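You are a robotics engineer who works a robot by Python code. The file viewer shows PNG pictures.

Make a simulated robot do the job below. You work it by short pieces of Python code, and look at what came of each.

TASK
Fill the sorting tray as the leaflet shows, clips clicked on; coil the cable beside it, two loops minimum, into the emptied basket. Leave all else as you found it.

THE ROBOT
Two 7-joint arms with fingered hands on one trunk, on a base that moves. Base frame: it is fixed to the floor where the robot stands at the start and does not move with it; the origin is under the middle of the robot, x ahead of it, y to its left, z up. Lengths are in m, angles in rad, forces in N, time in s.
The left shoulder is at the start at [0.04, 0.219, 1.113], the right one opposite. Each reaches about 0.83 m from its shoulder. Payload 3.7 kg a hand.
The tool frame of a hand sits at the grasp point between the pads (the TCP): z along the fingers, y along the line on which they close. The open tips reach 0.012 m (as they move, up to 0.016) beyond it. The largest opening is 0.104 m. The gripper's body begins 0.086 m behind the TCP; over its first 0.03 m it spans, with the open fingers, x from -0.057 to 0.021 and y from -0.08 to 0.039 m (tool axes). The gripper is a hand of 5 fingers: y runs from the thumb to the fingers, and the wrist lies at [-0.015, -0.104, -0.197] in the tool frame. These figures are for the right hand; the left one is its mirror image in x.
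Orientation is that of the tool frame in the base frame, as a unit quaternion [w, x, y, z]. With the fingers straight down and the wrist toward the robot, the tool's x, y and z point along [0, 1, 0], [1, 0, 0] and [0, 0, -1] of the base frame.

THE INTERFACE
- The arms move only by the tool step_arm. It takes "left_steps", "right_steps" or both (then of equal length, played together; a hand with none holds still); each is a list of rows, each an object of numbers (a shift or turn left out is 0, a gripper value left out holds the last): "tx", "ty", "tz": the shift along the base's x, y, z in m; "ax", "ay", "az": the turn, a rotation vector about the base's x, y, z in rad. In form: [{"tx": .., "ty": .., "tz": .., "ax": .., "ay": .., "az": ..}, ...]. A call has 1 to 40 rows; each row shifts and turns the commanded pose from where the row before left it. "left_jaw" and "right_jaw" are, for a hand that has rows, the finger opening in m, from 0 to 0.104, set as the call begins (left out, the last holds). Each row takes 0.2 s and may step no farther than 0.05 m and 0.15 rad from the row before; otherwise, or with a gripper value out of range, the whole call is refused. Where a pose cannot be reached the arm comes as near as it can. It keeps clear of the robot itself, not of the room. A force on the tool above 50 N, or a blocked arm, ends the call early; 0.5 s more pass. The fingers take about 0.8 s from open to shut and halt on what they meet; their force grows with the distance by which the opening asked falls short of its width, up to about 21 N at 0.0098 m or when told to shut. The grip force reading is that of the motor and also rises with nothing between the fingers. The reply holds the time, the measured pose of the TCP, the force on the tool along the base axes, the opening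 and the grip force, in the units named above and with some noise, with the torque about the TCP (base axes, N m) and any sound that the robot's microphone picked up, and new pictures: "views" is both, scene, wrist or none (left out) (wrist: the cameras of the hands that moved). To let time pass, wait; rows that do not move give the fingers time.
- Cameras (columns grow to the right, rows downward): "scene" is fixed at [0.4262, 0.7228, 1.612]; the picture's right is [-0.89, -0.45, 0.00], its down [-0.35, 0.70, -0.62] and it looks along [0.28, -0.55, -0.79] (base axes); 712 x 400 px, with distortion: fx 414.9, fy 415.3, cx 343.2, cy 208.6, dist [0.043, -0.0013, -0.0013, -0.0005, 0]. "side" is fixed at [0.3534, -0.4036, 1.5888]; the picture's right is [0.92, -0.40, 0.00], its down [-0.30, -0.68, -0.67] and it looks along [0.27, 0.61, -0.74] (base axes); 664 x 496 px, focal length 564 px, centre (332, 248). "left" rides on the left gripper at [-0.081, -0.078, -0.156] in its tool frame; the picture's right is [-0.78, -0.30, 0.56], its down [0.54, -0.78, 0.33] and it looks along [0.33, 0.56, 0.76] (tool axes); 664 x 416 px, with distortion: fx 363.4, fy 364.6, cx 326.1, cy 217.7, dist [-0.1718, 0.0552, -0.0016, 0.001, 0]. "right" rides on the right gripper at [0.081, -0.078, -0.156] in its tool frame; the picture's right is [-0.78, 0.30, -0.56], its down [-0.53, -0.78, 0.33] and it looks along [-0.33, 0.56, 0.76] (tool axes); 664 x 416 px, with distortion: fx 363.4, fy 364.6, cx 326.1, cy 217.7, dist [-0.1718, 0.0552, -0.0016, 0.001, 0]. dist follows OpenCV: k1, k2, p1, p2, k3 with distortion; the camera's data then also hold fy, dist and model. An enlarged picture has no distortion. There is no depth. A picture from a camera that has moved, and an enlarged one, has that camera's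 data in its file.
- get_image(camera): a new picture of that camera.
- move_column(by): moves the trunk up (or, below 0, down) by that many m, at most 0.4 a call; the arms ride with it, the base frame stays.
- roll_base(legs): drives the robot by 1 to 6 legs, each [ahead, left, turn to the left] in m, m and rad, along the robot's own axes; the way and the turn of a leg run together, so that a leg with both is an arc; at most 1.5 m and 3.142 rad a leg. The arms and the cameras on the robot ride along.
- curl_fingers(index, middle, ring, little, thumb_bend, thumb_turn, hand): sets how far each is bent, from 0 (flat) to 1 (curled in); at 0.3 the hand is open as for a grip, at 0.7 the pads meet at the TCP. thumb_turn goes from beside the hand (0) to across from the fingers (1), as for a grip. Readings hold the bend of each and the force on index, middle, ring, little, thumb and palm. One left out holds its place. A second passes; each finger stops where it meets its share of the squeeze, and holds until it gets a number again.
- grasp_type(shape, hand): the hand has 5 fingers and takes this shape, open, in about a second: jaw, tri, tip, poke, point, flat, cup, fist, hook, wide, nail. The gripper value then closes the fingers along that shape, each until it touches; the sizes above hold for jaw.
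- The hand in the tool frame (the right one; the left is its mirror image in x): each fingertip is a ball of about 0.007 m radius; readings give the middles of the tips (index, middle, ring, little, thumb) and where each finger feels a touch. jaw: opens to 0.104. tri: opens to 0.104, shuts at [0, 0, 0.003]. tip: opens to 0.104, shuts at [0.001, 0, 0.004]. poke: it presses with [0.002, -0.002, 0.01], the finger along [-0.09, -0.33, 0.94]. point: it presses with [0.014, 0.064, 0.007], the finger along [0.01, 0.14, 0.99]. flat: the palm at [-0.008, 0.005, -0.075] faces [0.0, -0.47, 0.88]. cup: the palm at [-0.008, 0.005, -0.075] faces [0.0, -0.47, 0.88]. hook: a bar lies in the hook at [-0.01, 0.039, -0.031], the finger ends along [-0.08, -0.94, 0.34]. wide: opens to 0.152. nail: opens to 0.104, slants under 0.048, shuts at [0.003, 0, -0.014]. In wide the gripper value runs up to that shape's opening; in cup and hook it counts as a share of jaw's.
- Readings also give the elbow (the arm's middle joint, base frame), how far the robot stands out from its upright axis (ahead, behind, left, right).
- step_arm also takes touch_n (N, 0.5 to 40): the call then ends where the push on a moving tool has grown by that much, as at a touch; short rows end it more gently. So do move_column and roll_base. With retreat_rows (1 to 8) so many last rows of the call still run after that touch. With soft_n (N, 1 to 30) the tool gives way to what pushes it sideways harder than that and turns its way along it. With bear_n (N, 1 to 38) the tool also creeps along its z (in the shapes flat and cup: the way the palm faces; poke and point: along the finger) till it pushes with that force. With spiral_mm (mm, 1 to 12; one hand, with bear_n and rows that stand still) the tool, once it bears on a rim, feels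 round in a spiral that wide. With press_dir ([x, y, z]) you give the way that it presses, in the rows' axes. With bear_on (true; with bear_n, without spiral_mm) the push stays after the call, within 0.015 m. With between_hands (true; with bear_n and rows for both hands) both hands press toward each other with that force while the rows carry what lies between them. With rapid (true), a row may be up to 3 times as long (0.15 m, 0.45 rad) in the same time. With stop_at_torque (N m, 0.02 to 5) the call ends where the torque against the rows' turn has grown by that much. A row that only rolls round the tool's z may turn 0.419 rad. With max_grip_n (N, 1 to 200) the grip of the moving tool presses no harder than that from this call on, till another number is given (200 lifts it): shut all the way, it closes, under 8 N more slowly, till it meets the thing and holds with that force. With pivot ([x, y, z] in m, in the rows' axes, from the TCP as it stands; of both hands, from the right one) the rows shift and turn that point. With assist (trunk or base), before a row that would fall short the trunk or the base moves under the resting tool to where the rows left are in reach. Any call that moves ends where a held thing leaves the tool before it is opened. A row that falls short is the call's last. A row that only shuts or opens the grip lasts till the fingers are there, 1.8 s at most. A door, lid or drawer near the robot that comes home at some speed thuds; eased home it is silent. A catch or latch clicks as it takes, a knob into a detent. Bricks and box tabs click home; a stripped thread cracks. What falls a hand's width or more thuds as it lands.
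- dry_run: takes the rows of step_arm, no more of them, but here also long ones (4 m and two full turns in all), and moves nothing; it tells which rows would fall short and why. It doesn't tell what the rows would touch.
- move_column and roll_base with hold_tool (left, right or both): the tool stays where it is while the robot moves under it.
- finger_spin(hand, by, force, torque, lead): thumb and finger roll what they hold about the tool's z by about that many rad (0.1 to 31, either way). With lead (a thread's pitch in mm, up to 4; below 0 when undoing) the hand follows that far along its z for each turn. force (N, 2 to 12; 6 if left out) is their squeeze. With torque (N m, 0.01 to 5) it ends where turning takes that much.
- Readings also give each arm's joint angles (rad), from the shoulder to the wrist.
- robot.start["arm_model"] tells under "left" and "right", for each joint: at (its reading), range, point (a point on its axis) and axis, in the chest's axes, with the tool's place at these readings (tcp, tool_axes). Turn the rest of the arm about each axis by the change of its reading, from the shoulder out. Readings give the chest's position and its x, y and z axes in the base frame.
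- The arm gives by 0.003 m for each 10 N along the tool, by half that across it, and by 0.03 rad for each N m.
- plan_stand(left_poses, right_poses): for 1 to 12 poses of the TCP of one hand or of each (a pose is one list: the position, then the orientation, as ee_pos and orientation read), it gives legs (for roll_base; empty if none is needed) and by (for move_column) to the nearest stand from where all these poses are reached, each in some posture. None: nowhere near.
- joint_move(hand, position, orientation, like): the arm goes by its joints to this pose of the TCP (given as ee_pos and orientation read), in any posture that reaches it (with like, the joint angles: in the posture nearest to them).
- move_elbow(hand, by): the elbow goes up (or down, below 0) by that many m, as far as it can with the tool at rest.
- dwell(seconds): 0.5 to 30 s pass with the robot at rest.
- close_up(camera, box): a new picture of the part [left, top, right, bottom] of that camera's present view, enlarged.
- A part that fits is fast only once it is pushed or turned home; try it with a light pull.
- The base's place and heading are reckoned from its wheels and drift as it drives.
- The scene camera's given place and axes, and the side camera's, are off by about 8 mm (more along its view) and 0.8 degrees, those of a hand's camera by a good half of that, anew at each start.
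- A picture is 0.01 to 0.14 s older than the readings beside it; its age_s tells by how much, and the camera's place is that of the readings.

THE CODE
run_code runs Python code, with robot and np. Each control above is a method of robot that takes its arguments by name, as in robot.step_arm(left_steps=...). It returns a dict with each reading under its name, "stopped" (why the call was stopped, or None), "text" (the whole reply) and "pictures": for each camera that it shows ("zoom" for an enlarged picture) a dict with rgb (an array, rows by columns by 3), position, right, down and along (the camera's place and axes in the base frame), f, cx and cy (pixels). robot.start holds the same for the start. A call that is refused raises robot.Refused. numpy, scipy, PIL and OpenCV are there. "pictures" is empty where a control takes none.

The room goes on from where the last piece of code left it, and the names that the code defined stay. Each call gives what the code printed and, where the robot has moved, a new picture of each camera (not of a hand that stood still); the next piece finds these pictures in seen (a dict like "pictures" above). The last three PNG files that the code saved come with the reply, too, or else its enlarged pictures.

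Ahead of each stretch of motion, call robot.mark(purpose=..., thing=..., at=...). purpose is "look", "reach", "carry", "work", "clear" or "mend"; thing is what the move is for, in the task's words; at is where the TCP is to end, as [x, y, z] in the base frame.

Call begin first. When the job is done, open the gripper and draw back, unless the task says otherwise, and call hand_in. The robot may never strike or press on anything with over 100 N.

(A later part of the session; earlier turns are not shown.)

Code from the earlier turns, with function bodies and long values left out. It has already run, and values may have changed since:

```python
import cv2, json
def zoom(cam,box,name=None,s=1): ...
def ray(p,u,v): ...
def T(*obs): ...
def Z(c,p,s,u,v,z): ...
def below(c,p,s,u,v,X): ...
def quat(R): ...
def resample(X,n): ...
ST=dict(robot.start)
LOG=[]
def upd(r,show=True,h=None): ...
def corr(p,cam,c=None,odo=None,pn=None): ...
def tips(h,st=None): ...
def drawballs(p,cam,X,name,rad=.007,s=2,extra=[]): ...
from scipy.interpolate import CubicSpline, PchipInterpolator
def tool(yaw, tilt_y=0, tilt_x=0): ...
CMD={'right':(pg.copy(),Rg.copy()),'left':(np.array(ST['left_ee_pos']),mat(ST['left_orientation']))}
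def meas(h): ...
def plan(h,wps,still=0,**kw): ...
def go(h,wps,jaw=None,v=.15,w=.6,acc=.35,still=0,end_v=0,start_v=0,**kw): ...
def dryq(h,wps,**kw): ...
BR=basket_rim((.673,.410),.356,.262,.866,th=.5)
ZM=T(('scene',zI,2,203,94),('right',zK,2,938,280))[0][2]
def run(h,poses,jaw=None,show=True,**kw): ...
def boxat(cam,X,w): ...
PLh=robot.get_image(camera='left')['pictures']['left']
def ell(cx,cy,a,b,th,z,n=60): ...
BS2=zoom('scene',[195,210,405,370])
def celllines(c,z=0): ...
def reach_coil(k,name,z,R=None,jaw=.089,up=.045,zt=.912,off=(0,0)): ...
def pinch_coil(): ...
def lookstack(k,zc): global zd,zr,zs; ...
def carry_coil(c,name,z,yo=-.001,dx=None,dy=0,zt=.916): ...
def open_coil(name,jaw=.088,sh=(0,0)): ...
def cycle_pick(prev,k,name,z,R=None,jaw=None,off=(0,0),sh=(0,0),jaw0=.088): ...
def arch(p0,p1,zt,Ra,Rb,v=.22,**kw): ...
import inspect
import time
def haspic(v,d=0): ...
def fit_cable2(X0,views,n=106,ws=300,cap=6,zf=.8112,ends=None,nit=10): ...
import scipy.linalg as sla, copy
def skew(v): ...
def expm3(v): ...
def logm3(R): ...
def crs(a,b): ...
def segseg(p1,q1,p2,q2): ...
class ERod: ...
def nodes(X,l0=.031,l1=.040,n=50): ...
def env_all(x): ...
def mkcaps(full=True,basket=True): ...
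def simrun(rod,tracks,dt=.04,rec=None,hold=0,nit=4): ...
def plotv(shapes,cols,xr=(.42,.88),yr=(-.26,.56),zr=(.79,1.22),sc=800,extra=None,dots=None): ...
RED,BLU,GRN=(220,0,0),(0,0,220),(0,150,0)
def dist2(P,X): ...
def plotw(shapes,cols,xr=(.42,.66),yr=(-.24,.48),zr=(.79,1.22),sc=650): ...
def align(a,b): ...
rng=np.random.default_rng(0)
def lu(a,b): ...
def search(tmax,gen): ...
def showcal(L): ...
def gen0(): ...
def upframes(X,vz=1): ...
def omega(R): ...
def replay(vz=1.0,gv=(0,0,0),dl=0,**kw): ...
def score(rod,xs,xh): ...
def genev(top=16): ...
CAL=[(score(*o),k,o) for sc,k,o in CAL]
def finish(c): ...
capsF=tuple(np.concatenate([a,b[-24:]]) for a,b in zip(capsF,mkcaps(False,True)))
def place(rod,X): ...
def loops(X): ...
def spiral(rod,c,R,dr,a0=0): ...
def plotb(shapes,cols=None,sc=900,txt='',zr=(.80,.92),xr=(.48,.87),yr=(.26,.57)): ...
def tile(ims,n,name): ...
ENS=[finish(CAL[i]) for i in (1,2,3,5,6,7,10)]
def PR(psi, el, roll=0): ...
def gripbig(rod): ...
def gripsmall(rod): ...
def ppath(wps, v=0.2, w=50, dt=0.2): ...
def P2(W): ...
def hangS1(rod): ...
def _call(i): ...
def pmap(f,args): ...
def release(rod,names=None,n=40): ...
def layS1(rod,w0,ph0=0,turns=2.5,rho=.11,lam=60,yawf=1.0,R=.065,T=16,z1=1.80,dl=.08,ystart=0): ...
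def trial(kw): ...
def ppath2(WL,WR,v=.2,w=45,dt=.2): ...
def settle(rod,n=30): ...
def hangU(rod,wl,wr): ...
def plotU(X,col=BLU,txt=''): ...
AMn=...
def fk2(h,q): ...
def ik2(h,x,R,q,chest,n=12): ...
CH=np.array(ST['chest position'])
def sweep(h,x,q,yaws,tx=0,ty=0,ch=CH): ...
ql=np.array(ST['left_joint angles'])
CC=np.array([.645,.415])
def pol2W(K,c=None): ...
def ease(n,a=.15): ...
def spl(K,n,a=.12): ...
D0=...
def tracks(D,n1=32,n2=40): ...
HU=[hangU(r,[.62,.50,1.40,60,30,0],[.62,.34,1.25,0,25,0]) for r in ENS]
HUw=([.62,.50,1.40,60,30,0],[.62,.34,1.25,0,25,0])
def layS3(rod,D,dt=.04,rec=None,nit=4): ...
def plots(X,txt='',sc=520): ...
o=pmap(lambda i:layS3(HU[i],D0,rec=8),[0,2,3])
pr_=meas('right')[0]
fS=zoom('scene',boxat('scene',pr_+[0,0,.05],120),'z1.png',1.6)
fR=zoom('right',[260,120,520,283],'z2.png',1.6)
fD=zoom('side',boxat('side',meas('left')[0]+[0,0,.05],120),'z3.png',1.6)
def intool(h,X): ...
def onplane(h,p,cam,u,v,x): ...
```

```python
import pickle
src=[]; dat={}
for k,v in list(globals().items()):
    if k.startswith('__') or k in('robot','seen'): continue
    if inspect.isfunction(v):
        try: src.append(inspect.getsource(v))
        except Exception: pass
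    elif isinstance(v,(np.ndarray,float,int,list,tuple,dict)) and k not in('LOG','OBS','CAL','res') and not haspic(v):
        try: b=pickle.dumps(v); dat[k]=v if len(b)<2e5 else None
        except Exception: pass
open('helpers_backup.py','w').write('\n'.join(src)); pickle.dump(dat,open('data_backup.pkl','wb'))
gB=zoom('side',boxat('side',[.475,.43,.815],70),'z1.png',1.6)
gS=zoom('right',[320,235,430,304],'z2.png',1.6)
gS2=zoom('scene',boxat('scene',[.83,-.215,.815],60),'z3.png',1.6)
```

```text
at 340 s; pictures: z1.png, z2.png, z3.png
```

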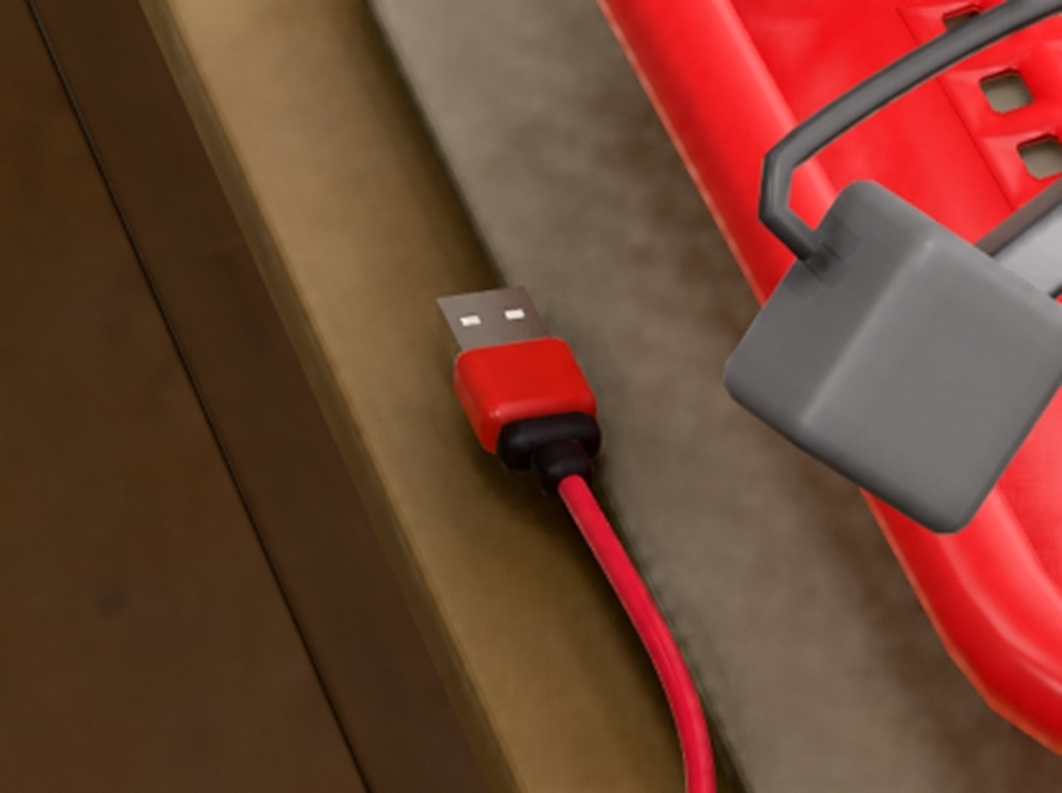

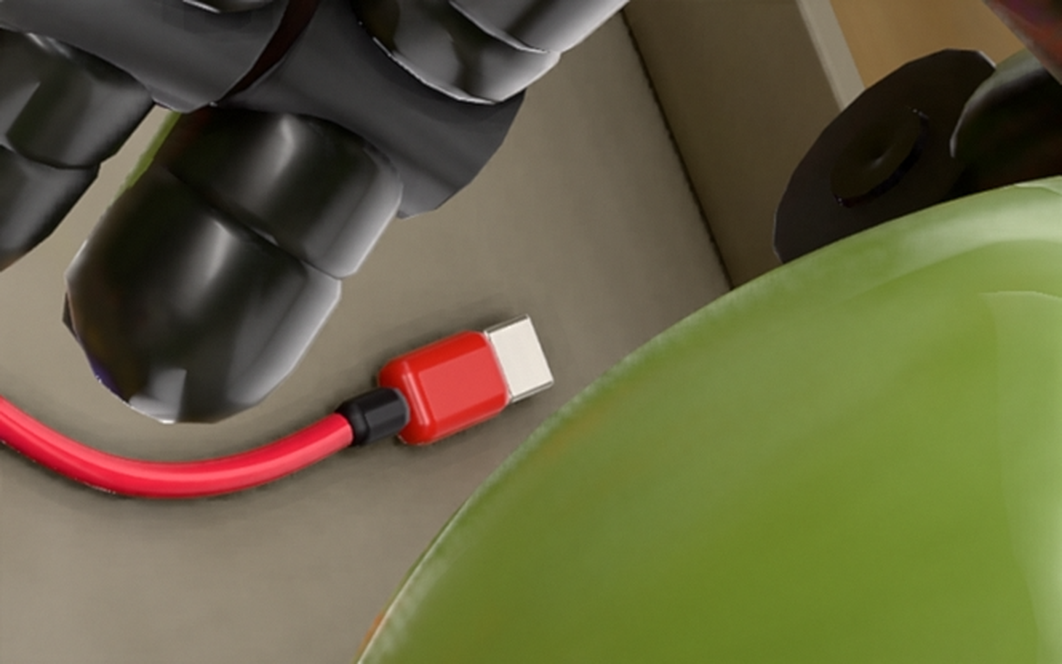

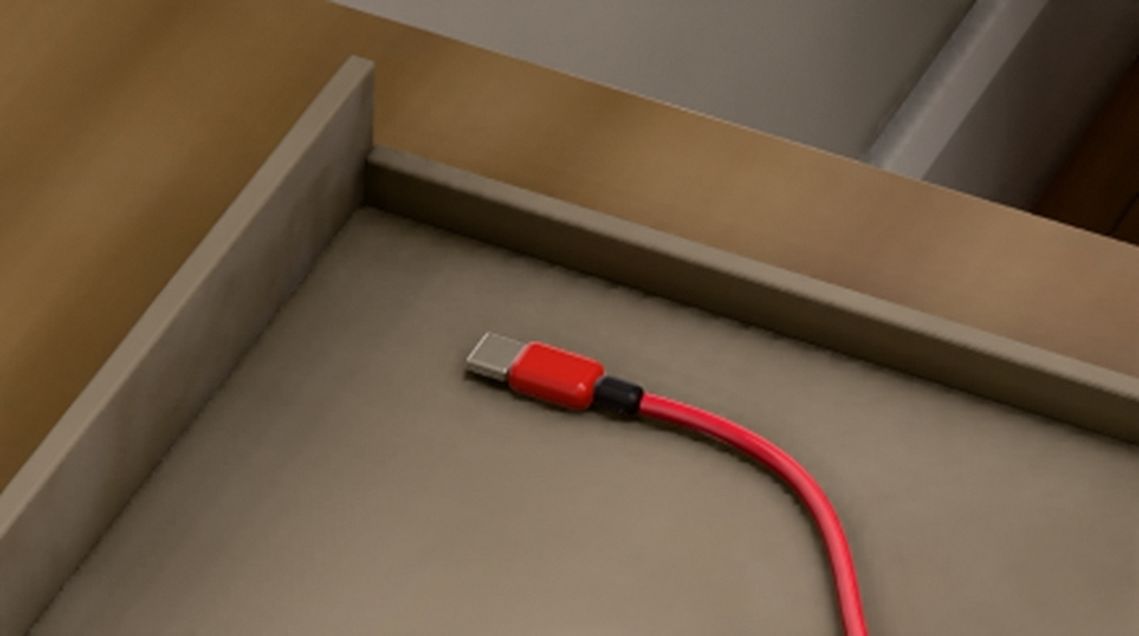

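```python
r4=lambda X:np.round(X,4)
# small plug: shell top corners, body top
for n,a,b in (('shell tip +y',(467,360),(527,315)),('shell tip -y',(488,332),(553,381)),('body top mid',(560,366),(458,380)),('relief end',(641,402),(346,424))):
    X,e=T(('scene',gS2,1.6,*a),('right',gS,1.6,*b)); print(n,r4(X),r4(e))
for uv in ((366,207),(700,305),(1139,443)): print('right wall foot',r4(Z('scene',gS2,1.6,*uv,ZM)))
print('wall top',r4(below(gS2,'scene',(366,207),(368,160))) if False else '')
f0=Z('scene',gS2,1.6,700,305,ZM)
for z in (.818,.820,.822,.824): print(z,r4(Z('scene',gS2,1.6,700,262,z)))
print('back wall foot',r4(Z('scene',gS2,1.6,200,420,ZM)))
for n,uv in (('body -y edge',(565,350)),('body +y edge',(550,400)),('body front',(520,362)),('body rear',(600,383))): print(n,r4(Z('scene',gS2,1.6,*uv,.8135)))
# big plug
for n,a,b,c in (('shell tip near',(438,298),(907,604),(914,565)),('shell tip far',(523,286),(886,595),(879,555))):
    X,e=T(('side',gB,1.6,*a),('scene',BS2,1.6,*b),('left',PLh,1.6,*c)); print(n,r4(X),r4(e))
for n,uv,z in (('top rear near',(497,412),.8145),('top rear far',(594,400),.8145),('top front near',(463,352),.8145),('top front far',(558,338),.8145),('bottom rear near',(487,452),.8075)): print(n,r4(Z('side',gB,1.6,*uv,z)))
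for z in (.8055,.807): print(z,'table edge',[r4(Z('side',gB,1.6,*uv,z)) for uv in ((160,0),(350,410),(528,790))],'outer',r4(Z('side',gB,1.6,340,415,z-.004)))
print('mat edge',[r4(Z('side',gB,1.6,*uv,ZM)) for uv in ((372,0),(500,275),(748,785))])
for z in (.860,.864): print(z,'rim side',[r4(Z('side',gB,1.6,*uv,z)) for uv in ((597,0),(760,300),(900,565))],'left cam',[r4(Z('left',PLh,1.6,*uv,z)) for uv in ((870,250),(820,490),(782,660))])
```

```text
shell tip +y [ 0.844  -0.2027  0.8121] [0. 0.]
shell tip -y [ 0.8438 -0.2102  0.8126] [0. 0.]
body top mid [ 0.8292 -0.2063  0.8141] [0.0003 0.0003]
relief end [ 0.8147 -0.2065  0.812 ] [0.0002 0.0002]
right wall foot [ 0.8777 -0.2338  0.8095]
right wall foot [ 0.8175 -0.236   0.8095]
right wall foot [ 0.7397 -0.2366  0.8095]
wall top 
0.818 [ 0.818  -0.2361  0.818 ]
0.82 [ 0.817  -0.2337  0.82  ]
0.822 [ 0.8161 -0.2313  0.822 ]
0.824 [ 0.8151 -0.2289  0.824 ]
back wall foot [ 0.8772 -0.1721  0.8095]
body -y edge [ 0.8302 -0.2107  0.8135]
body +y edge [ 0.827  -0.1982  0.8135]
body front [ 0.8354 -0.2046  0.8135]
body rear [ 0.8216 -0.2058  0.8135]
shell tip near [0.4674 0.4546 0.8161] [0.0008 0.0003 0.0009]
shell tip far [0.4786 0.4547 0.8139] [0.0009 0.0001 0.0008]
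top rear near [0.4694 0.4319 0.8145]
top rear far [0.4817 0.4289 0.8145]
top front near [0.4686 0.4449 0.8145]
top front far [0.4808 0.4424 0.8145]
bottom rear near [0.4672 0.4326 0.8075]
0.8055 table edge [array([0.4513, 0.5417, 0.8055]), array([0.4531, 0.4501, 0.8055]), array([0.4548, 0.3724, 0.8055])] outer [0.4521 0.4541 0.8015]
0.807 table edge [array([0.4511, 0.5399, 0.807 ]), array([0.4529, 0.4484, 0.807 ]), array([0.4546, 0.3709, 0.807 ])] outer [0.4519 0.4524 0.803 ]
mat edge [array([0.4776, 0.5247, 0.8095]), array([0.4781, 0.463 , 0.8095]), array([0.48  , 0.3577, 0.8095])]
0.86 rim side [array([0.4961, 0.4521, 0.86  ]), array([0.4983, 0.3885, 0.86  ]), array([0.4997, 0.3361, 0.86  ])] left cam [array([0.4984, 0.3646, 0.86  ]), array([0.4953, 0.443 , 0.86  ]), array([0.4913, 0.4925, 0.86  ])]
0.864 rim side [array([0.4953, 0.4473, 0.864 ]), array([0.4975, 0.3841, 0.864 ]), array([0.4988, 0.332 , 0.864 ])] left cam [array([0.4976, 0.3667, 0.864 ]), array([0.4947, 0.4433, 0.864 ]), array([0.4907, 0.4918, 0.864 ])]
at 340 s; pictures: none, as the robot has not moved
```

```python
HSP=np.array([(0.005,0.012,0,.009),(0.005,0.028,-0.035,.012),(0.005,0.03,-0.075,.016),(0,-0.014,0,.009),(0,-0.03,-0.03,.013),(0,-0.035,-0.07,.02),(-0.02,0.015,-0.04,.018),(-0.042,0.012,-0.05,.018),(-0.03,0.02,-0.08,.025),(-0.015,-0.01,-0.11,.04),(-0.015,-0.05,-0.14,.042),(-0.015,-0.104,-0.197,.055),(0.081,-0.078,-0.156,.025),(0.04,-0.085,-0.165,.02)])
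GREL={'left':PR(90,0).T@tool(0),'right':PR(0,0).T@tool(-90)}; GOFF={'left':np.array([0,0,.0035]),'right':np.array([0,0,-.012])}
def handpose(h,w): R=PR(*w[3:6])@GREL[h]; return w[:3]-R@GOFF[h],R
def spheres(h,p,R,P):
    S=HSP.copy(); S[:,0]*=1 if h=='right' else -1; S[:,:3]=p+S[:,:3]@R.T; u=np.linspace(0,1,5)[:,None]
    return np.vstack([S,np.c_[P[3]+(P[5]-P[3])*u,np.full(5,.05)],np.c_[(P[1]+(P[3]-P[1])*u)[1:4],np.full(3,.06)]])
Q0={'left':np.array([2.0,1.2,-1.8,1.9,.9,-1.2,.6]),'right':np.array([1.6,.5,-1.6,1.7,.4,-1.5,2.0])}
def armtrack(h,W,ch,st=2,q=None):
    q=Q0[h] if q is None else q; out=[]; pen=0; rg=AMn[h]['rg']
    for k in range(0,len(W),st):
        p,R=handpose(h,W[k]); q,e,P=ik2(h,p,R,q,ch,20 if k==0 else 6); out.append((k,q,e,spheres(h,p,R,P)))
        m=np.minimum(q-rg[:,0],rg[:,1]-q); m[3]=min(q[3]-.45,rg[3,1]-q[3]); pen+=e*30+np.maximum(.12-m,0).sum()*1.5
    return out,pen/len(out)*5
KEYS=[('R',(5,6)),('L1',(3,6)),('L2',(6,6))]; SIG=np.array([14,.014,.018,16,7,7])
def unpack(v):
    D={}; k=0
    for n,sh in KEYS: D[n]=v[k:k+sh[0]*6].reshape(sh)*SIG; k+=sh[0]*6
    D['c']=np.array([.645,.415])+v[k:k+2]*.008
    for n,_ in KEYS: D[n][:,4]=np.clip(D[n][:,4],-5,35); D[n][:,5]=np.clip(D[n][:,5],-15,37); D[n][:,1]=np.abs(D[n][:,1])
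    D['R'][-1,2]=np.clip(D['R'][-1,2],.822,.835); D['L2'][-1,2]=np.clip(D['L2'][-1,2],.829,.84); D['R'][-1,4:]=np.clip(D['R'][-1,4:],[-5,-10],[10,20]); D['L2'][-1,4:]=np.clip(D['L2'][-1,4:],[-5,-10],[15,30])
    D['R'][:-1,2]=np.maximum(D['R'][:-1,2],.86); D['L2'][:-1,2]=np.maximum(D['L2'][:-1,2],.86); return D
def pack(D): return np.r_[np.concatenate([(D[n]/SIG).ravel() for n,_ in KEYS]),(D.get('c',np.array([.645,.415]))-[.645,.415])/.008]
def tracks(D,n1=32,n2=42):
    c=D.get('c'); return pol2W(spl(D['L1'],n1),c),pol2W(spl(D['R'],n1),c),pol2W(spl(np.vstack([D['L1'][-1:],D['L2']]),n2),c)
def windmin(X):
    Y=resample(X,120)[0][:,:2]; c=Y.mean(0); w=[]
    for o in ((0,0),(.012,0),(-.012,0),(0,.012),(0,-.012)):
        d=Y-c-o; a=np.unwrap(np.arctan2(d[:,1],d[:,0])); w.append(-(a[-1]-a[0])/2/np.pi)
    return w[0],np.mean(w)
def quality(X):
    w,t,rm,rs,zm=loops(X); wm=windmin(X)[1]; G=env_all(X*[1,1,0]+[0,0,.84])[0][1]
    f=lambda a,hi:min(a,hi)+.25*np.clip(a-hi,0,.3)
    return f(wm,2.5)+f(-t,2.35)-rs*45-max(zm-.02,0)*14-(G==1).mean()*4-np.mean(X[:,2]-.8143)*20
CHL=CH+[0,.18,.06]
def evalD(D,rods,dt=.2/3,full=False,start=None):
    WL1,WR,WL2=tracks(D); start=HUw if start is None else start; a,b=ppath2([start[0],WL1[0]],[start[1],WR[0]],v=.25,w=70)
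    AL1,p1=armtrack('left',WL1,CHL,4); AR,p2=armtrack('right',WR,CHL,4); AL2,p3=armtrack('left',WL2,CHL,3,AL1[-1][1]); pen=p1+p2+p3
    for (k,_,_,A),(_,_,_,B) in zip(AL1,AR):
        d=np.linalg.norm(A[:,None,:3]-B[None,:,:3],axis=2)-A[:,None,3]-B[None,:,3]; pen+=max(.035-d.min(),0)*6
    for k,_,_,A in AR+AL2:
        G=env_all(np.c_[A[:9,:2],np.full(9,.863)])[0][1]; G=np.where(G==1,-.01,G); pen+=(np.maximum(A[:9,3]+.008-G,0)*(A[:9,2]-A[:9,3]<.878)).max()*8
    for W in (WR,WL2,WL1): pen+=np.abs(np.diff(W[:,:3],2,axis=0)).sum()*.8+np.abs(np.diff(W[:,3:],2,axis=0)).sum()*.001
    Q=[]; outs=[]
    for rod in rods:
        rod=rod.clone(); simrun(rod,{'L':P2(a),'R':P2(b)},dt=dt); o1=[rod.x.copy()]+simrun(rod,{'L':P2(WL1),'R':P2(WR)},dt=dt,rec=1); rod.grips.pop('R')
        for j in range(int(.7/dt)): rod.step(dt)
        o2=[rod.x.copy()]+simrun(rod,{'L':P2(WL2)},dt=dt,rec=1); rod.grips.pop('L')
        for j in range(int(1.2/dt)): rod.step(dt)
        c=0
        for AA,o,sl in ((AR,o1,slice(9,None)),(AL1,o1,slice(0,-9)),(AL2,o2,slice(0,-9))):
            for k,_,_,A in AA:
                X=o[k][sl]; X=X[X[:,2]>.824]
                if len(X): c+=max(.015-(np.linalg.norm(X[:,None]-A[None,:,:3],axis=2)-A[:,3]).min(),0)*5
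        Q.append(quality(rod.x)-c); outs.append((o1,o2,rod.x.copy(),c))
    return (np.array(Q),pen,outs,(AL1,AR,AL2)) if full else (np.array(Q),pen)
class CMA:
    def __init__(s,m,sig=.6,lam=24):
        s.m=m.copy(); s.n=n=len(m); s.sig=sig; s.lam=lam; mu=lam//2; w=np.log(mu+.5)-np.log(np.arange(1,mu+1)); s.w=w/w.sum(); s.me=me=1/(s.w**2).sum(); s.C=np.eye(n); s.pc=np.zeros(n); s.g=0; s.hist=[]
        s.cc=(4+me/n)/(n+4+2*me/n); s.c1=6/((n+1.3)**2+me); s.cm=3*2*(me-2+1/me)/((n+2)**2+me)
    def gen(s,f):
        A=np.linalg.cholesky(s.C); Z_=rng.normal(size=(s.lam//2,s.n)); Y=np.vstack([Z_,-Z_])@A.T; F=np.array(f([s.m+s.sig*y for y in Y])); o=np.argsort(-F)[:len(s.w)]; y=s.w@Y[o]; s.m=s.m+s.sig*y
        s.pc=(1-s.cc)*s.pc+np.sqrt(s.cc*(2-s.cc)*s.me)*y; s.C=(1-s.c1-s.cm)*s.C+s.c1*np.outer(s.pc,s.pc)+s.cm*(Y[o].T*s.w)@Y[o]; s.g+=1; s.hist.append((F.mean(),F.max()))
def mkmember(c,seed):
    r_=np.random.default_rng(seed); rod=finish(c); rod=hangU(rod,*HUw); rod.set(mu=r_.uniform(.55,1.15)); rod.caps=tuple(a[-24:] for a in capsF)
    if r_.random()<.3: rod.grips['R']['swivel']=.002; settle(rod,15)
    return rod
idx=[0,1,2,3,5,6,7,9,10,12,13]+list(range(14,60,4))
POOL=[mkmember(CAL[i],i) for i in idx]
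for r in POOL: print({a:round(r.par[a],3) for a in('Lg','ky','gj','ty','hard')},round(r.mu,2),r.grips['R']['swivel'],round(r.twist(),2),round(r.x[:,2].min(),3))
```

```text
Traceback (most recent call last):
  File "code203", line 69, in <module>
    POOL=[mkmember(CAL[i],i) for i in idx]
          ~~~~~~~~^^^^^^^^^^
  File "code203", line 65, in mkmember
    r_=np.random.default_rng(seed); rod=finish(c); rod=hangU(rod,*HUw); rod.set(mu=r_.uniform(.55,1.15)); rod.caps=tuple(a[-24:] for a in capsF)
                                        ~~~~~~^^^
  File "code191", line 3, in finish
    rod=c[2][0].clone(); rod.grips={}; rod.w=rod.w0.copy(); rod.cpi,rod.cpa=rod.cp0[0].copy(),rod.cp0[1].copy(); U=upframes(CNn); R=rod.R.copy()
                                             ^^^^^^
AttributeError: 'ERod' object has no attribute 'w0'. Did you mean: 'O0'?
at 340 s; pictures: none, as the robot has not moved
```

```python
CALv=[c for c in CAL if hasattr(c[2][0],'w0')]
idx=[0,1,2,3,5,6,7,9,10,12]+list(range(14,70,4))
POOL=[mkmember(CALv[i],i) for i in idx]
for r in POOL: print({a:round(r.par[a],3) for a in('Lg','ky','gj','ty','hard')},round(r.mu,2),r.grips['R']['swivel'],round(r.twist(),2),round(r.x[:,2].min(),3))
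D1=dict(R=np.array([[-125,.07,1.14,0,25,0],[-35,.07,1.04,55,25,0],[55,.07,.97,135,20,5],[135,.07,.895,210,12,15],[200,.06,.823,270,0,15]],float),
        L1=np.array([[125,.09,1.31,60,30,0],[60,.13,1.24,40,30,0],[55,.19,1.22,40,30,0]],float),
        L2=np.array([[-20,.12,1.18,15,30,0],[-95,.085,1.12,-10,25,0],[-170,.08,1.05,-35,20,5],[-245,.075,.975,-60,15,10],[-315,.07,.9,-85,10,20],[-383,.06,.83,-105,0,25]],float),c=np.array([.645,.415]))
t0=time.time(); Q,pen,outs,AA=evalD(D1,POOL[:6],full=True); print(time.time()-t0,Q,pen,[o[3] for o in outs])
for A in AA:
    for k,q,e,S in A: print(k,np.round(q,2),round(e*1000))
tile([plotb([o[2]],txt=str(np.round(loops(o[2])[:2],2)),sc=640) for o in outs],6,'z1.png')
```

```text
{'Lg': 0.11, 'ky': 6.475, 'gj': 0.699, 'ty': 11.492, 'hard': 0.083} 0.93 0.002 -0.24 0.911
{'Lg': 0.118, 'ky': 7.581, 'gj': 0.67, 'ty': 19.408, 'hard': 0.097} 0.86 None -0.31 0.928
{'Lg': 0.11, 'ky': 2.761, 'gj': 0.626, 'ty': 18.57, 'hard': 0.098} 0.71 0.002 -0.45 0.885
{'Lg': 0.096, 'ky': 31.136, 'gj': 1.139, 'ty': 29.609, 'hard': 0.054} 0.6 0.002 -0.3 0.911
{'Lg': 0.128, 'ky': 45.528, 'gj': 0.262, 'ty': 10.924, 'hard': 0.095} 1.03 None -0.19 0.929
{'Lg': 0.088, 'ky': 8.858, 'gj': 0.704, 'ty': 20.608, 'hard': 0.074} 0.87 None -0.47 0.902
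{'Lg': 0.11, 'ky': 17.352, 'gj': 0.38, 'ty': 42.313, 'hard': 0.134} 0.93 None -0.4 0.92
{'Lg': 0.085, 'ky': 9.573, 'gj': 0.483, 'ty': 29.93, 'hard': 0.058} 1.07 0.002 -0.71 0.894
{'Lg': 0.112, 'ky': 30.216, 'gj': 0.375, 'ty': 7.322, 'hard': 0.18} 1.12 0.002 0.03 0.915
{'Lg': 0.118, 'ky': 11.058, 'gj': 0.859, 'ty': 14.404, 'hard': 0.11} 0.7 None -0.26 0.931
{'Lg': 0.087, 'ky': 20.641, 'gj': 0.68, 'ty': 27.9, 'hard': 0.109} 1.05 None -0.32 0.897
{'Lg': 0.137, 'ky': 2.714, 'gj': 0.149, 'ty': 200.0, 'hard': 0.114} 0.79 None -0.55 0.91
{'Lg': 0.087, 'ky': 12.404, 'gj': 1.02, 'ty': 20.811, 'hard': 0.067} 0.77 0.002 -0.29 0.894
{'Lg': 0.086, 'ky': 8.387, 'gj': 1.145, 'ty': 10.364, 'hard': 0.05} 0.84 0.002 -0.21 0.9
{'Lg': 0.127, 'ky': 2.259, 'gj': 0.125, 'ty': 200.0, 'hard': 0.1} 0.69 None -0.68 0.894
{'Lg': 0.1, 'ky': 11.579, 'gj': 0.375, 'ty': 7.196, 'hard': 0.12} 0.55 None 0.05 0.905
{'Lg': 0.109, 'ky': 10.225, 'gj': 0.71, 'ty': 10.075, 'hard': 0.105} 0.84 0.002 -0.22 0.915
{'Lg': 0.093, 'ky': 7.812, 'gj': 0.778, 'ty': 9.199, 'hard': 0.237} 1.01 None -0.28 0.896
{'Lg': 0.101, 'ky': 10.966, 'gj': 0.494, 'ty': 34.246, 'hard': 0.124} 1.09 0.002 -0.46 0.913
{'Lg': 0.106, 'ky': 15.336, 'gj': 0.84, 'ty': 24.49, 'hard': 0.155} 1.02 None -0.18 0.92
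{'Lg': 0.104, 'ky': 4.361, 'gj': 0.491, 'ty': 26.04, 'hard': 0.119} 0.68 None -0.49 0.89
{'Lg': 0.118, 'ky': 20.028, 'gj': 0.122, 'ty': 54.546, 'hard': 0.062} 0.74 None -0.82 0.92
{'Lg': 0.136, 'ky': 9.869, 'gj': 0.664, 'ty': 44.268, 'hard': 0.019} 0.92 None -0.29 0.952
{'Lg': 0.118, 'ky': 6.255, 'gj': 0.324, 'ty': 5.795, 'hard': 0.28} 1.1 None 0.14 0.917
4.77105188369751 [ 0.8389  2.134   0.6201  1.4353 -0.0457  2.844 ] 0.7908808721661371 [np.float64(0.23438610546653066), np.float64(0.2099793643835851), np.float64(0.13814608571013334), np.float64(0.22087323782777082), np.float64(0.4121511576595998), np.float64(0.13835657851279867)]
0 [ 2.43  0.59 -1.52  1.76  1.62 -1.68  0.45] 0
4 [ 2.38  0.66 -1.52  1.79  1.59 -1.61  0.35] 0
8 [ 2.27  0.74 -1.51  1.76  1.55 -1.48  0.15] 0
12 [ 2.17  0.75 -1.51  1.69  1.53 -1.38 -0.01] 0
16 [ 2.12  0.75 -1.5   1.64  1.52 -1.33 -0.09] 0
20 [ 2.08  0.75 -1.5   1.61  1.51 -1.31 -0.13] 0
24 [ 2.05  0.76 -1.49  1.58  1.5  -1.29 -0.18] 0
28 [ 2.03  0.77 -1.48  1.53  1.49 -1.28 -0.23] 0
32 [ 2.01  0.77 -1.47  1.5   1.49 -1.28 -0.27] 0
0 [ 2.63 -0.32 -2.29  1.51  2.26 -1.5   2.9 ] 0
4 [ 2.56 -0.23 -2.31  1.65  2.04 -1.31  2.84] 0
8 [ 2.24  0.04 -2.2   1.74  1.4  -1.14  2.61] 0
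12 [ 2.02  0.15 -2.16  1.6   1.27 -0.66  1.9 ] 0
16 [ 1.68  0.12 -1.85  1.22  1.98 -0.74  0.27] 2
20 [ 1.51 -0.13 -1.68  0.84  2.08 -1.25 -0.63] 0
24 [ 1.45 -0.16 -1.7   0.93  1.97 -1.43 -1.18] 0
28 [ 1.38 -0.06 -1.72  1.11  1.84 -1.48 -1.71] 0
32 [ 1.34 -0.02 -1.72  1.13  1.78 -1.5  -2.02] 0
0 [ 1.98  0.77 -1.42  1.5   1.47 -1.3  -0.27] 0
3 [ 1.95  0.68 -1.41  1.42  1.48 -1.27 -0.32] 0
6 [ 1.9   0.5  -1.4   1.32  1.51 -1.19 -0.41] 0
9 [ 1.84  0.42 -1.37  1.42  1.54 -1.14 -0.44] 0
12 [ 1.78  0.45 -1.33  1.6   1.61 -1.12 -0.49] 0
15 [ 1.69  0.52 -1.29  1.77  1.72 -1.12 -0.61] 0
18 [ 1.61  0.62 -1.26  1.9   1.83 -1.17 -0.79] 0
21 [ 1.53  0.73 -1.25  1.95  1.93 -1.27 -1.05] 0
24 [ 1.45  0.79 -1.26  1.86  2.   -1.41 -1.4 ] 0
27 [ 1.42  0.74 -1.3   1.65  1.98 -1.56 -1.73] 0
30 [ 1.41  0.61 -1.36  1.43  1.88 -1.64 -2.03] 0
33 [ 1.41  0.45 -1.44  1.24  1.76 -1.64 -2.27] 0
36 [ 1.39  0.29 -1.51  1.09  1.66 -1.62 -2.43] 0
39 [ 1.37  0.18 -1.58  1.05  1.58 -1.58 -2.48] 0
42 [ 1.36  0.15 -1.61  1.06  1.56 -1.57 -2.49] 0
at 340 s; pictures: z1.png
```

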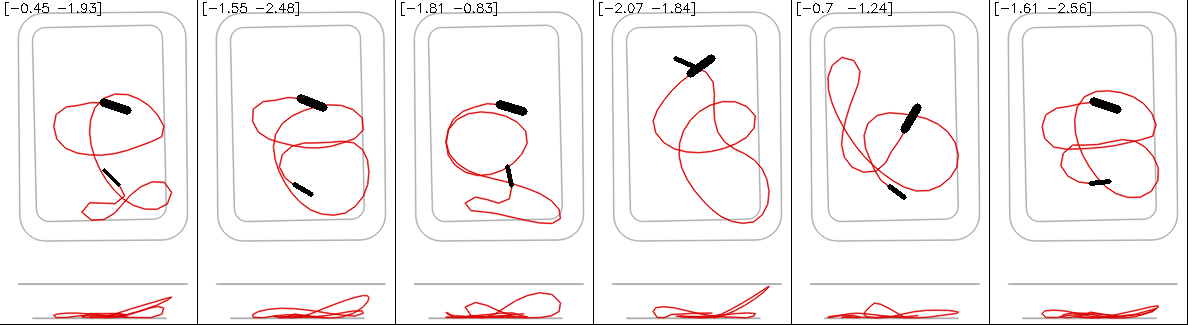

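```python
D2=copy.deepcopy(D1); D2['R'][:,:3]=[[-113,.076,1.18],[-30,.08,1.09],[55,.08,1.0],[135,.07,.905],[200,.06,.823]]; D2['L1'][:,:4]=[[110,.085,1.35,60],[50,.14,1.28,40],[48,.20,1.26,40]]; D2['L2'][:,2]=[1.21,1.14,1.065,.985,.905,.83]
ES=CMA(pack(D2),sig=.8,lam=24)
def runES(ES,pool,tmax=265,k=3,ev=None):
    t0=time.time(); ev=ev or evalD; tg=0
    while time.time()-t0+tg<tmax:
        t1=time.time(); rods=[pool[i] for i in rng.choice(len(pool),k,replace=False)]
        def one(v):
            try: Q,p=ev(unpack(v),rods); F=.7*Q.mean()+.3*Q.min()-p
            except Exception as e: F=-10
            return F-.002*((pack(unpack(v))-v)**2).sum() if np.isfinite(F) else -10
        ES.gen(lambda V:pmap(one,V)); tg=time.time()-t1
    print(ES.g,np.round(ES.hist[-12:],2).T)
runES(ES,POOL,k=2)
```

```text
11 [[ 2.09 -1.87  0.15  1.66  2.64  3.19  3.18  2.55  3.27  3.24  2.6 ]
 [ 2.77  1.71  2.72  2.97  3.46  3.61  3.79  3.34  3.71  3.55  3.25]]
at 340 s; pictures: none, as the robot has not moved
```

```python
runES(ES,POOL,k=2)
```

```text
23 [[2.66 2.61 3.16 0.43 2.91 2.86 3.18 2.88 2.76 0.92 0.65 1.74]
 [3.48 3.61 3.74 2.98 3.54 3.5  3.73 3.52 3.36 2.96 2.93 3.46]]
at 340 s; pictures: none, as the robot has not moved
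```

```python
runES(ES,POOL,k=2,tmax=240)
def report(D,pool,name='z1.png',n=8,ev=None,**kw):
    o=pmap(lambda r:(lambda a:(a[0][0],a[1],a[2][0][2],a[2][0][3]))((ev or evalD)(D,[r],full=True,**kw)),pool)
    print('Q',np.round([a[0] for a in o],1),'mean',np.mean([a[0] for a in o]).round(2),'pen',round(o[0][1],2),'clear',np.mean([a[3] for a in o]).round(2))
    tile([plotb([a[2]],txt=str(np.round(loops(a[2])[:2],2)),sc=600,zr=(.8,.89)) for a in o],n,name)
    for k in D: print(k,np.round(D[k],3).tolist())
report(unpack(ES.m),POOL)
```

```text
32 [[0.92 0.65 1.74 2.64 1.82 3.02 1.91 2.32 3.24 2.22 1.68 2.83]
 [2.96 2.93 3.46 3.41 3.03 3.69 3.01 3.1  3.57 3.28 3.18 3.52]]
Q [3.3 4.3 4.4 3.1 0.2 4.4 4.1 4.3 4.1 4.2 4.2 4.4 3.9 4.2 4.4 4.4 3.6 4.5 4.3 3.8 4.4 4.  3.5 4.3] mean 3.94 pen 0.59 clear 0.03
R [[-81.257, 0.07, 1.134, 5.56, 20.716, 13.987], [-36.027, 0.098, 1.071, 90.593, 25.743, -14.711], [61.995, 0.1, 1.022, 143.707, 7.993, 3.679], [161.687, 0.071, 0.899, 249.336, -5.0, 2.144], [202.358, 0.047, 0.83, 259.874, -4.192, 12.819]]
L1 [[113.897, 0.106, 1.372, 71.702, 35.0, 5.043], [82.603, 0.16, 1.311, 42.48, 22.447, -5.519], [56.532, 0.207, 1.256, 16.981, 35.0, -1.877]]
L2 [[-17.187, 0.108, 1.218, 10.647, 20.6, -8.179], [-96.262, 0.078, 1.124, -22.207, 23.312, -14.625], [-155.698, 0.076, 1.031, -37.505, 14.088, 9.561], [-240.433, 0.067, 0.967, -73.84, 17.319, 24.118], [-302.113, 0.065, 0.892, -73.897, 15.231, 22.612], [-405.468, 0.062, 0.84, -111.969, 0.952, 26.942]]
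c [0.651, 0.42]
at 340 s; pictures: z1.png
```

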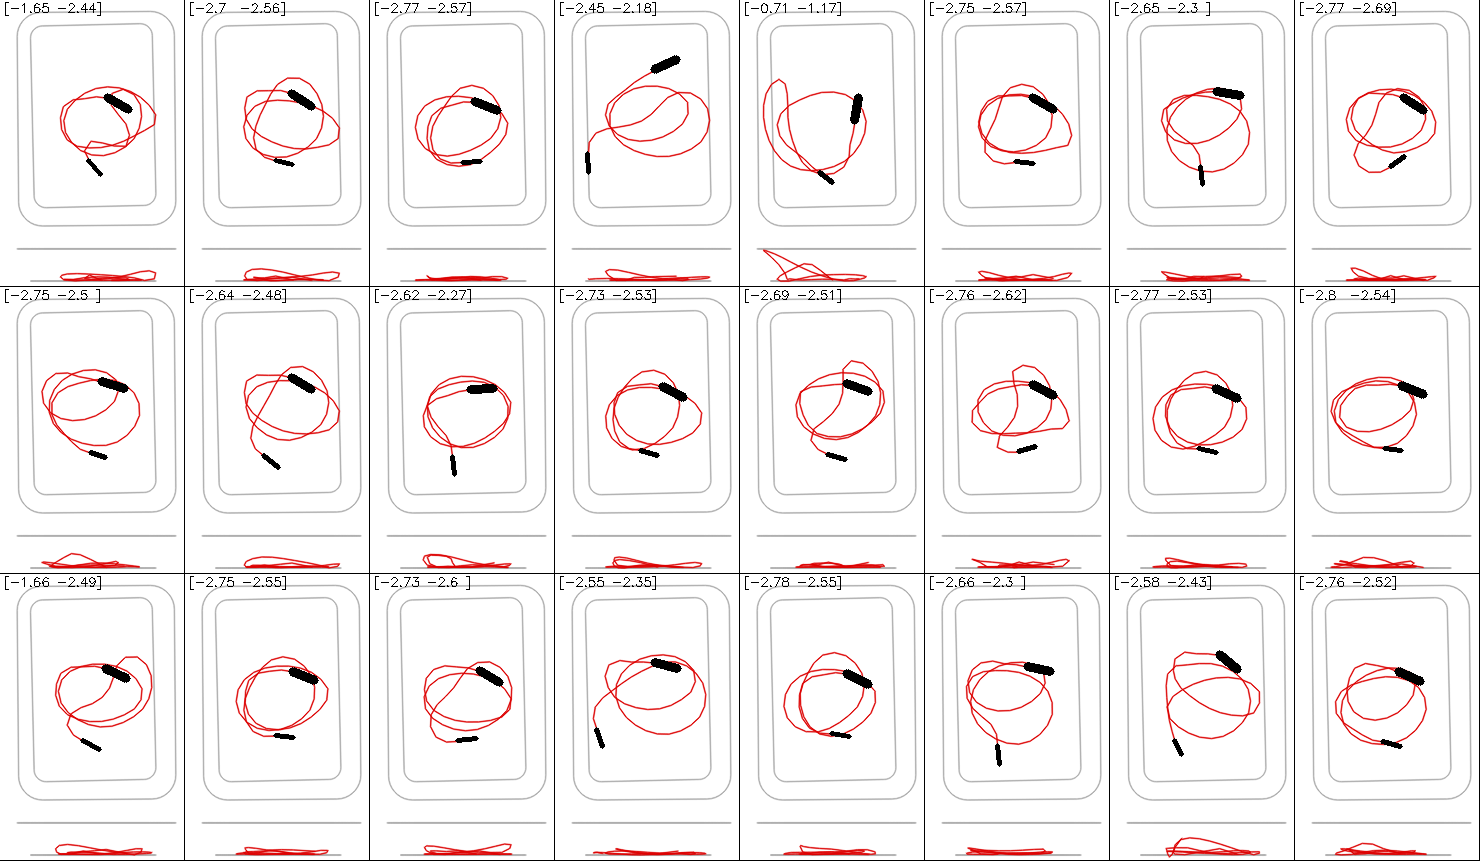

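```python
DBEST=unpack(ES.m)
for dz in (.04,.08,.12):
    for yaw,tx in ((0,-21),(0,-12),(-15,-21),(0,0)):
        q=ql
        for u in np.linspace(0,1,10):
            x=np.array([.599,.21,.90])*(1-u)+u*np.array([.465,.437,.812])+[0,0,.1*np.sin(np.pi*u)]; q,e,P=ik2('left',x,tool(-45+(yaw+45)*u,0,tx*u),q,CH+[0,0,dz],12)
        print(dz,yaw,tx,np.round(q,2),round(e*1000,1),'elbow',np.round(P[3],2),'wrist',np.round(P[5],2))
for yaw,ty in ((-90,0),(-90,10),(-90,18),(-75,0),(-75,8),(-65,0)):
    print(yaw,ty,dryq('right',[([.76,-.2,.90],tool(-25,ty/2)),([.825,-.206,.86],tool(yaw,ty)),([.829,-.206,.802],tool(yaw,ty))]))
print(robot.plan_stand(left_poses=[[.465,.437,.812,*quat(tool(0,0,-21))]])['text'])
print(robot.plan_stand(right_poses=[[.829,-.206,.802,*quat(tool(-90))]])['text'])
print(robot.plan_stand(left_poses=[[.465,.437,.812,*quat(tool(0,0,-21))]],right_poses=[[.829,-.206,.802,*quat(tool(-90))]])['text'])
```

```text
0.04 0 -21 [ 0.44  1.46 -1.58  2.48 -0.64 -1.15  1.87] 24.0 elbow [0.23 0.7  1.1 ] wrist [0.3  0.46 0.95]
0.04 0 -12 [ 0.58  1.49 -1.56  2.48 -0.29 -1.08  1.71] 41.0 elbow [0.23 0.7  1.11] wrist [0.33 0.47 0.97]
0.04 -15 -21 [ 0.55  1.6  -1.64  2.46 -0.77 -0.77  1.91] 0.0 elbow [0.21 0.7  1.14] wrist [0.31 0.5  0.96]
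0.04 0 0 [ 0.79  1.47 -1.53  2.48  0.21 -1.08  1.47] 30.0 elbow [0.24 0.7  1.12] wrist [0.37 0.46 1.  ]
0.08 0 -21 [ 0.28  1.37 -1.47  2.4  -0.72 -1.14  1.9 ] 0.0 elbow [0.23 0.69 1.11] wrist [0.3  0.45 0.96]
0.08 0 -12 [ 0.42  1.4  -1.48  2.44 -0.4  -1.08  1.75] 0.0 elbow [0.24 0.7  1.12] wrist [0.32 0.45 0.98]
0.08 -15 -21 [ 0.33  1.49 -1.49  2.34 -0.87 -0.79  1.97] 0.0 elbow [0.22 0.7  1.15] wrist [0.31 0.5  0.96]
0.08 0 0 [ 0.62  1.4  -1.49  2.44  0.07 -1.05  1.52] 0.0 elbow [0.25 0.7  1.13] wrist [0.36 0.45 1.01]
0.12 0 -21 [ 0.15  1.28 -1.38  2.27 -0.79 -1.09  1.93] 0.0 elbow [0.23 0.68 1.12] wrist [0.3  0.45 0.96]
0.12 0 -12 [ 0.28  1.31 -1.4   2.32 -0.48 -1.04  1.78] 0.0 elbow [0.24 0.69 1.14] wrist [0.32 0.45 0.98]
0.12 -15 -21 [ 0.16  1.39 -1.36  2.21 -0.95 -0.78  2.01] 0.0 elbow [0.22 0.69 1.16] wrist [0.31 0.5  0.96]
0.12 0 0 [ 0.48  1.32 -1.43  2.33 -0.04 -1.01  1.56] 0.0 elbow [0.25 0.69 1.15] wrist [0.36 0.45 1.01]
-90 0 right hand would fall short: row 26, 27 (row 26: the arm is stretched; short by 0.006 m and 0.0 rad; the last pose is in reach with the trunk moved by -0.05 m; with assist the robot looks for a place from which the rows are in reach)
-90 10 every row is in reach
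-90 18 every row is in reach
-75 0 every row is in reach
-75 8 every row is in reach
-65 0 every row is in reach
legs: []
by: 0.1
legs: [[0.0, 0.0, 1.047]]
by: 0.0
legs: [[0.0, 0.0, 1.047]]
by: 0.0
at 340 s; pictures: scene, side
```

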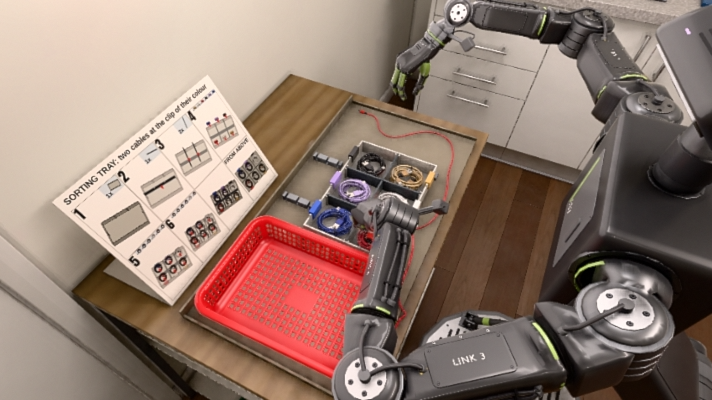

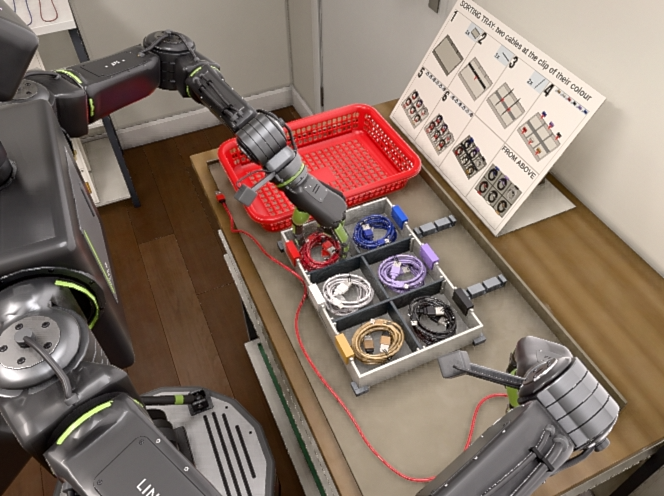

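```python
p,R=CMD['left']; hov=np.array([.545,.335,.905])
wl=[(p+[0,0,.002],R),(np.array([p[0],p[1],.872]),R),(np.array([.585,.245,.900]),R),(hov,tool(-35,0,-5))]
print(dryq('left',wl))
SPL=np.array([.8292,-.2063]); RS=tool(-80,4)
wr=[([.765,-.203,.905],tool(-20,2)),([.822,-.206,.855],tool(-72,4)),([SPL[0]-.002,SPL[1],.832],RS)]
print(dryq('right',wr+[([SPL[0],SPL[1],.800],RS)]))
robot.mark(purpose='clear',thing='second red coiled cable',at=hov.tolist())
r=run('left',[(p,R)]*2+plan('left',wl,v=.18,acc=.3),jaw=.080)
if not r['stopped']:
    robot.mark(purpose='reach',thing="loose cable's small plug",at=[float(SPL[0]),float(SPL[1]),.805])
    upd(robot.grasp_type(shape='nail',hand='right'),h='right')
    r=go('right',wr,jaw=.022,v=.2,w=.68); print(ST['right_fingertips'],ST['right_bend'])
    zr=robot.get_image(camera='right')['pictures']['right']; zs=zoom('scene',boxat('scene',[.829,-.206,.83],70))
    drawballs(zs,'scene',tips('right')[[0,4]],'z1.png',s=1.6); drawballs(zr,'right',tips('right')[[0,4]],'z2.png',s=1.6)
```

```text
every row is in reach
every row is in reach
left t 343.5 pos [0.5459, 0.3333, 0.9071] rpy [  0.2  -5.  -34.8] F [0.5, -0.8, 0.5] M [0.01, 0.02, -0.01] gap 0.081 g 0.2 [0.1, 0.0, 0.1, 0.1, 0.0, 0.0] q [ 1.36  1.24 -1.41  2.44  1.04 -1.01  0.72]
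  | left joints allow a turn about the tool's z of: [3.84, -0.349]
   err mm [ 0.9 -1.7  2.1] deg [ 0.16 -0.15  0.24]
right t 344.4 pos [0.691, -0.1999, 0.9315] rpy [ 0.3 -0.1 45. ] F [1.1, -0.6, -0.6] M [0.0, -0.01, -0.02] gap 0.0993 g 0.0 [0.0, 0.1, 0.1, 0.0, 0.0, 0.1] q [ 1.57  1.2  -1.51  1.46  1.92 -1.08 -0.61]
right t 348.6 pos [0.8267, -0.2066, 0.8322] rpy [  3.9  -0.3 -80. ] F [0.0, 0.6, -0.8] M [0.02, 0.03, 0.02] gap 0.0214 g 0.0 [0.0, 0.1, 0.1, 0.0, 0.0, 0.0] q [ 1.46  0.46 -1.66  0.76  0.94 -1.45  1.81]
  | right joints allow a turn about the tool's z of: [0.175, -2.269]
   err mm [-0.5 -0.3  0.2] deg [-0.35  0.06 -0.03]
[[0.0026, 0.0191, -0.0121], [-0.0093, -0.0037, -0.0472], [-0.0246, -0.0074, -0.0559], [-0.0366, -0.0085, -0.0616], [0.0024, -0.0175, -0.0157]] [0.72, 0.93, 0.95, 0.96, 0.5, 1.0]
at 349 s; pictures: scene, right, left, side, z1.png, z2.png
```

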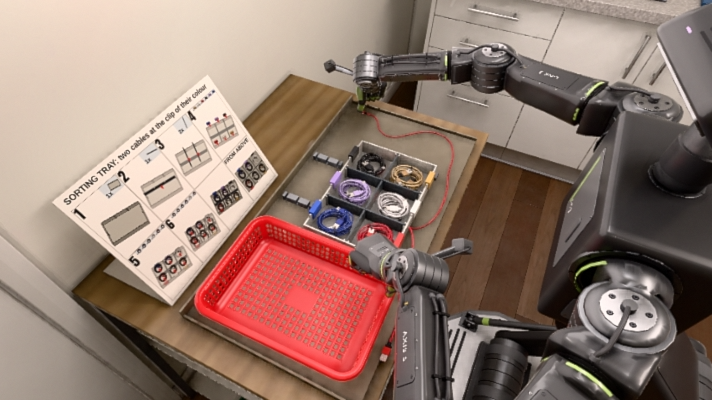

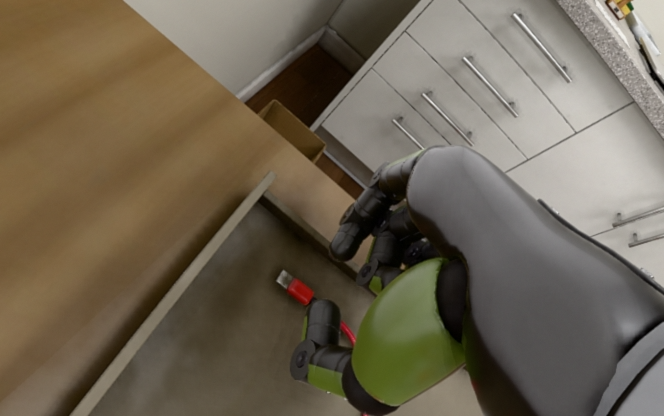

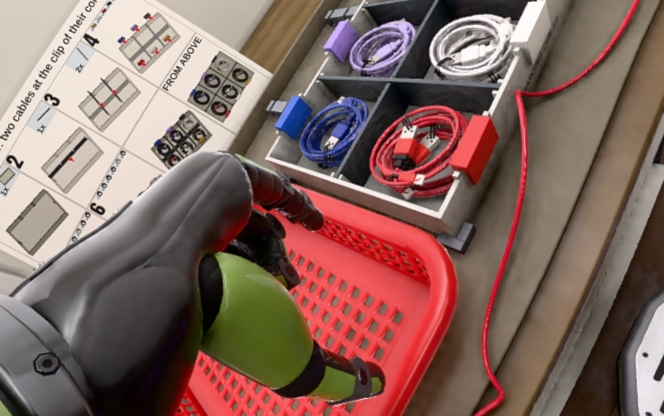

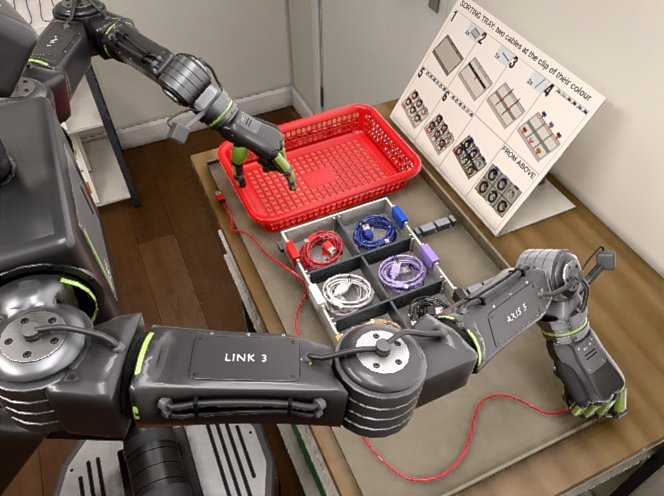

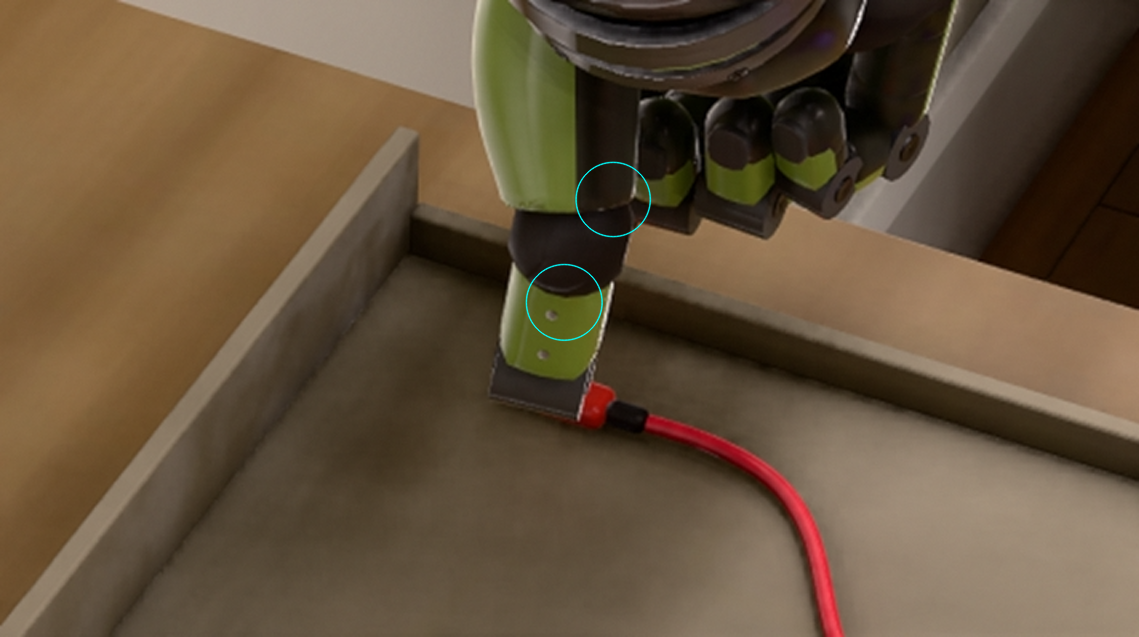

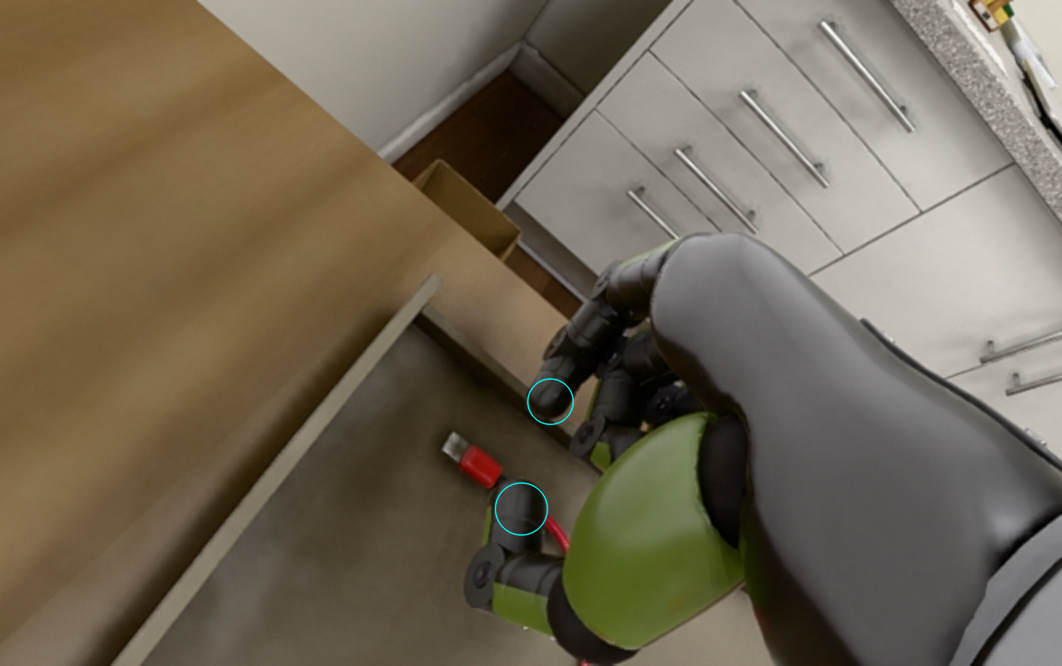

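```python
hR=zoom('right',[250,170,430,400],'z1.png',1.6); hD=zoom('side',[545,365,655,448],'z2.png',1.6); print(hR['rgb'].shape)
```

```text
(415, 664, 3)
at 349 s; pictures: z1.png, z2.png
```

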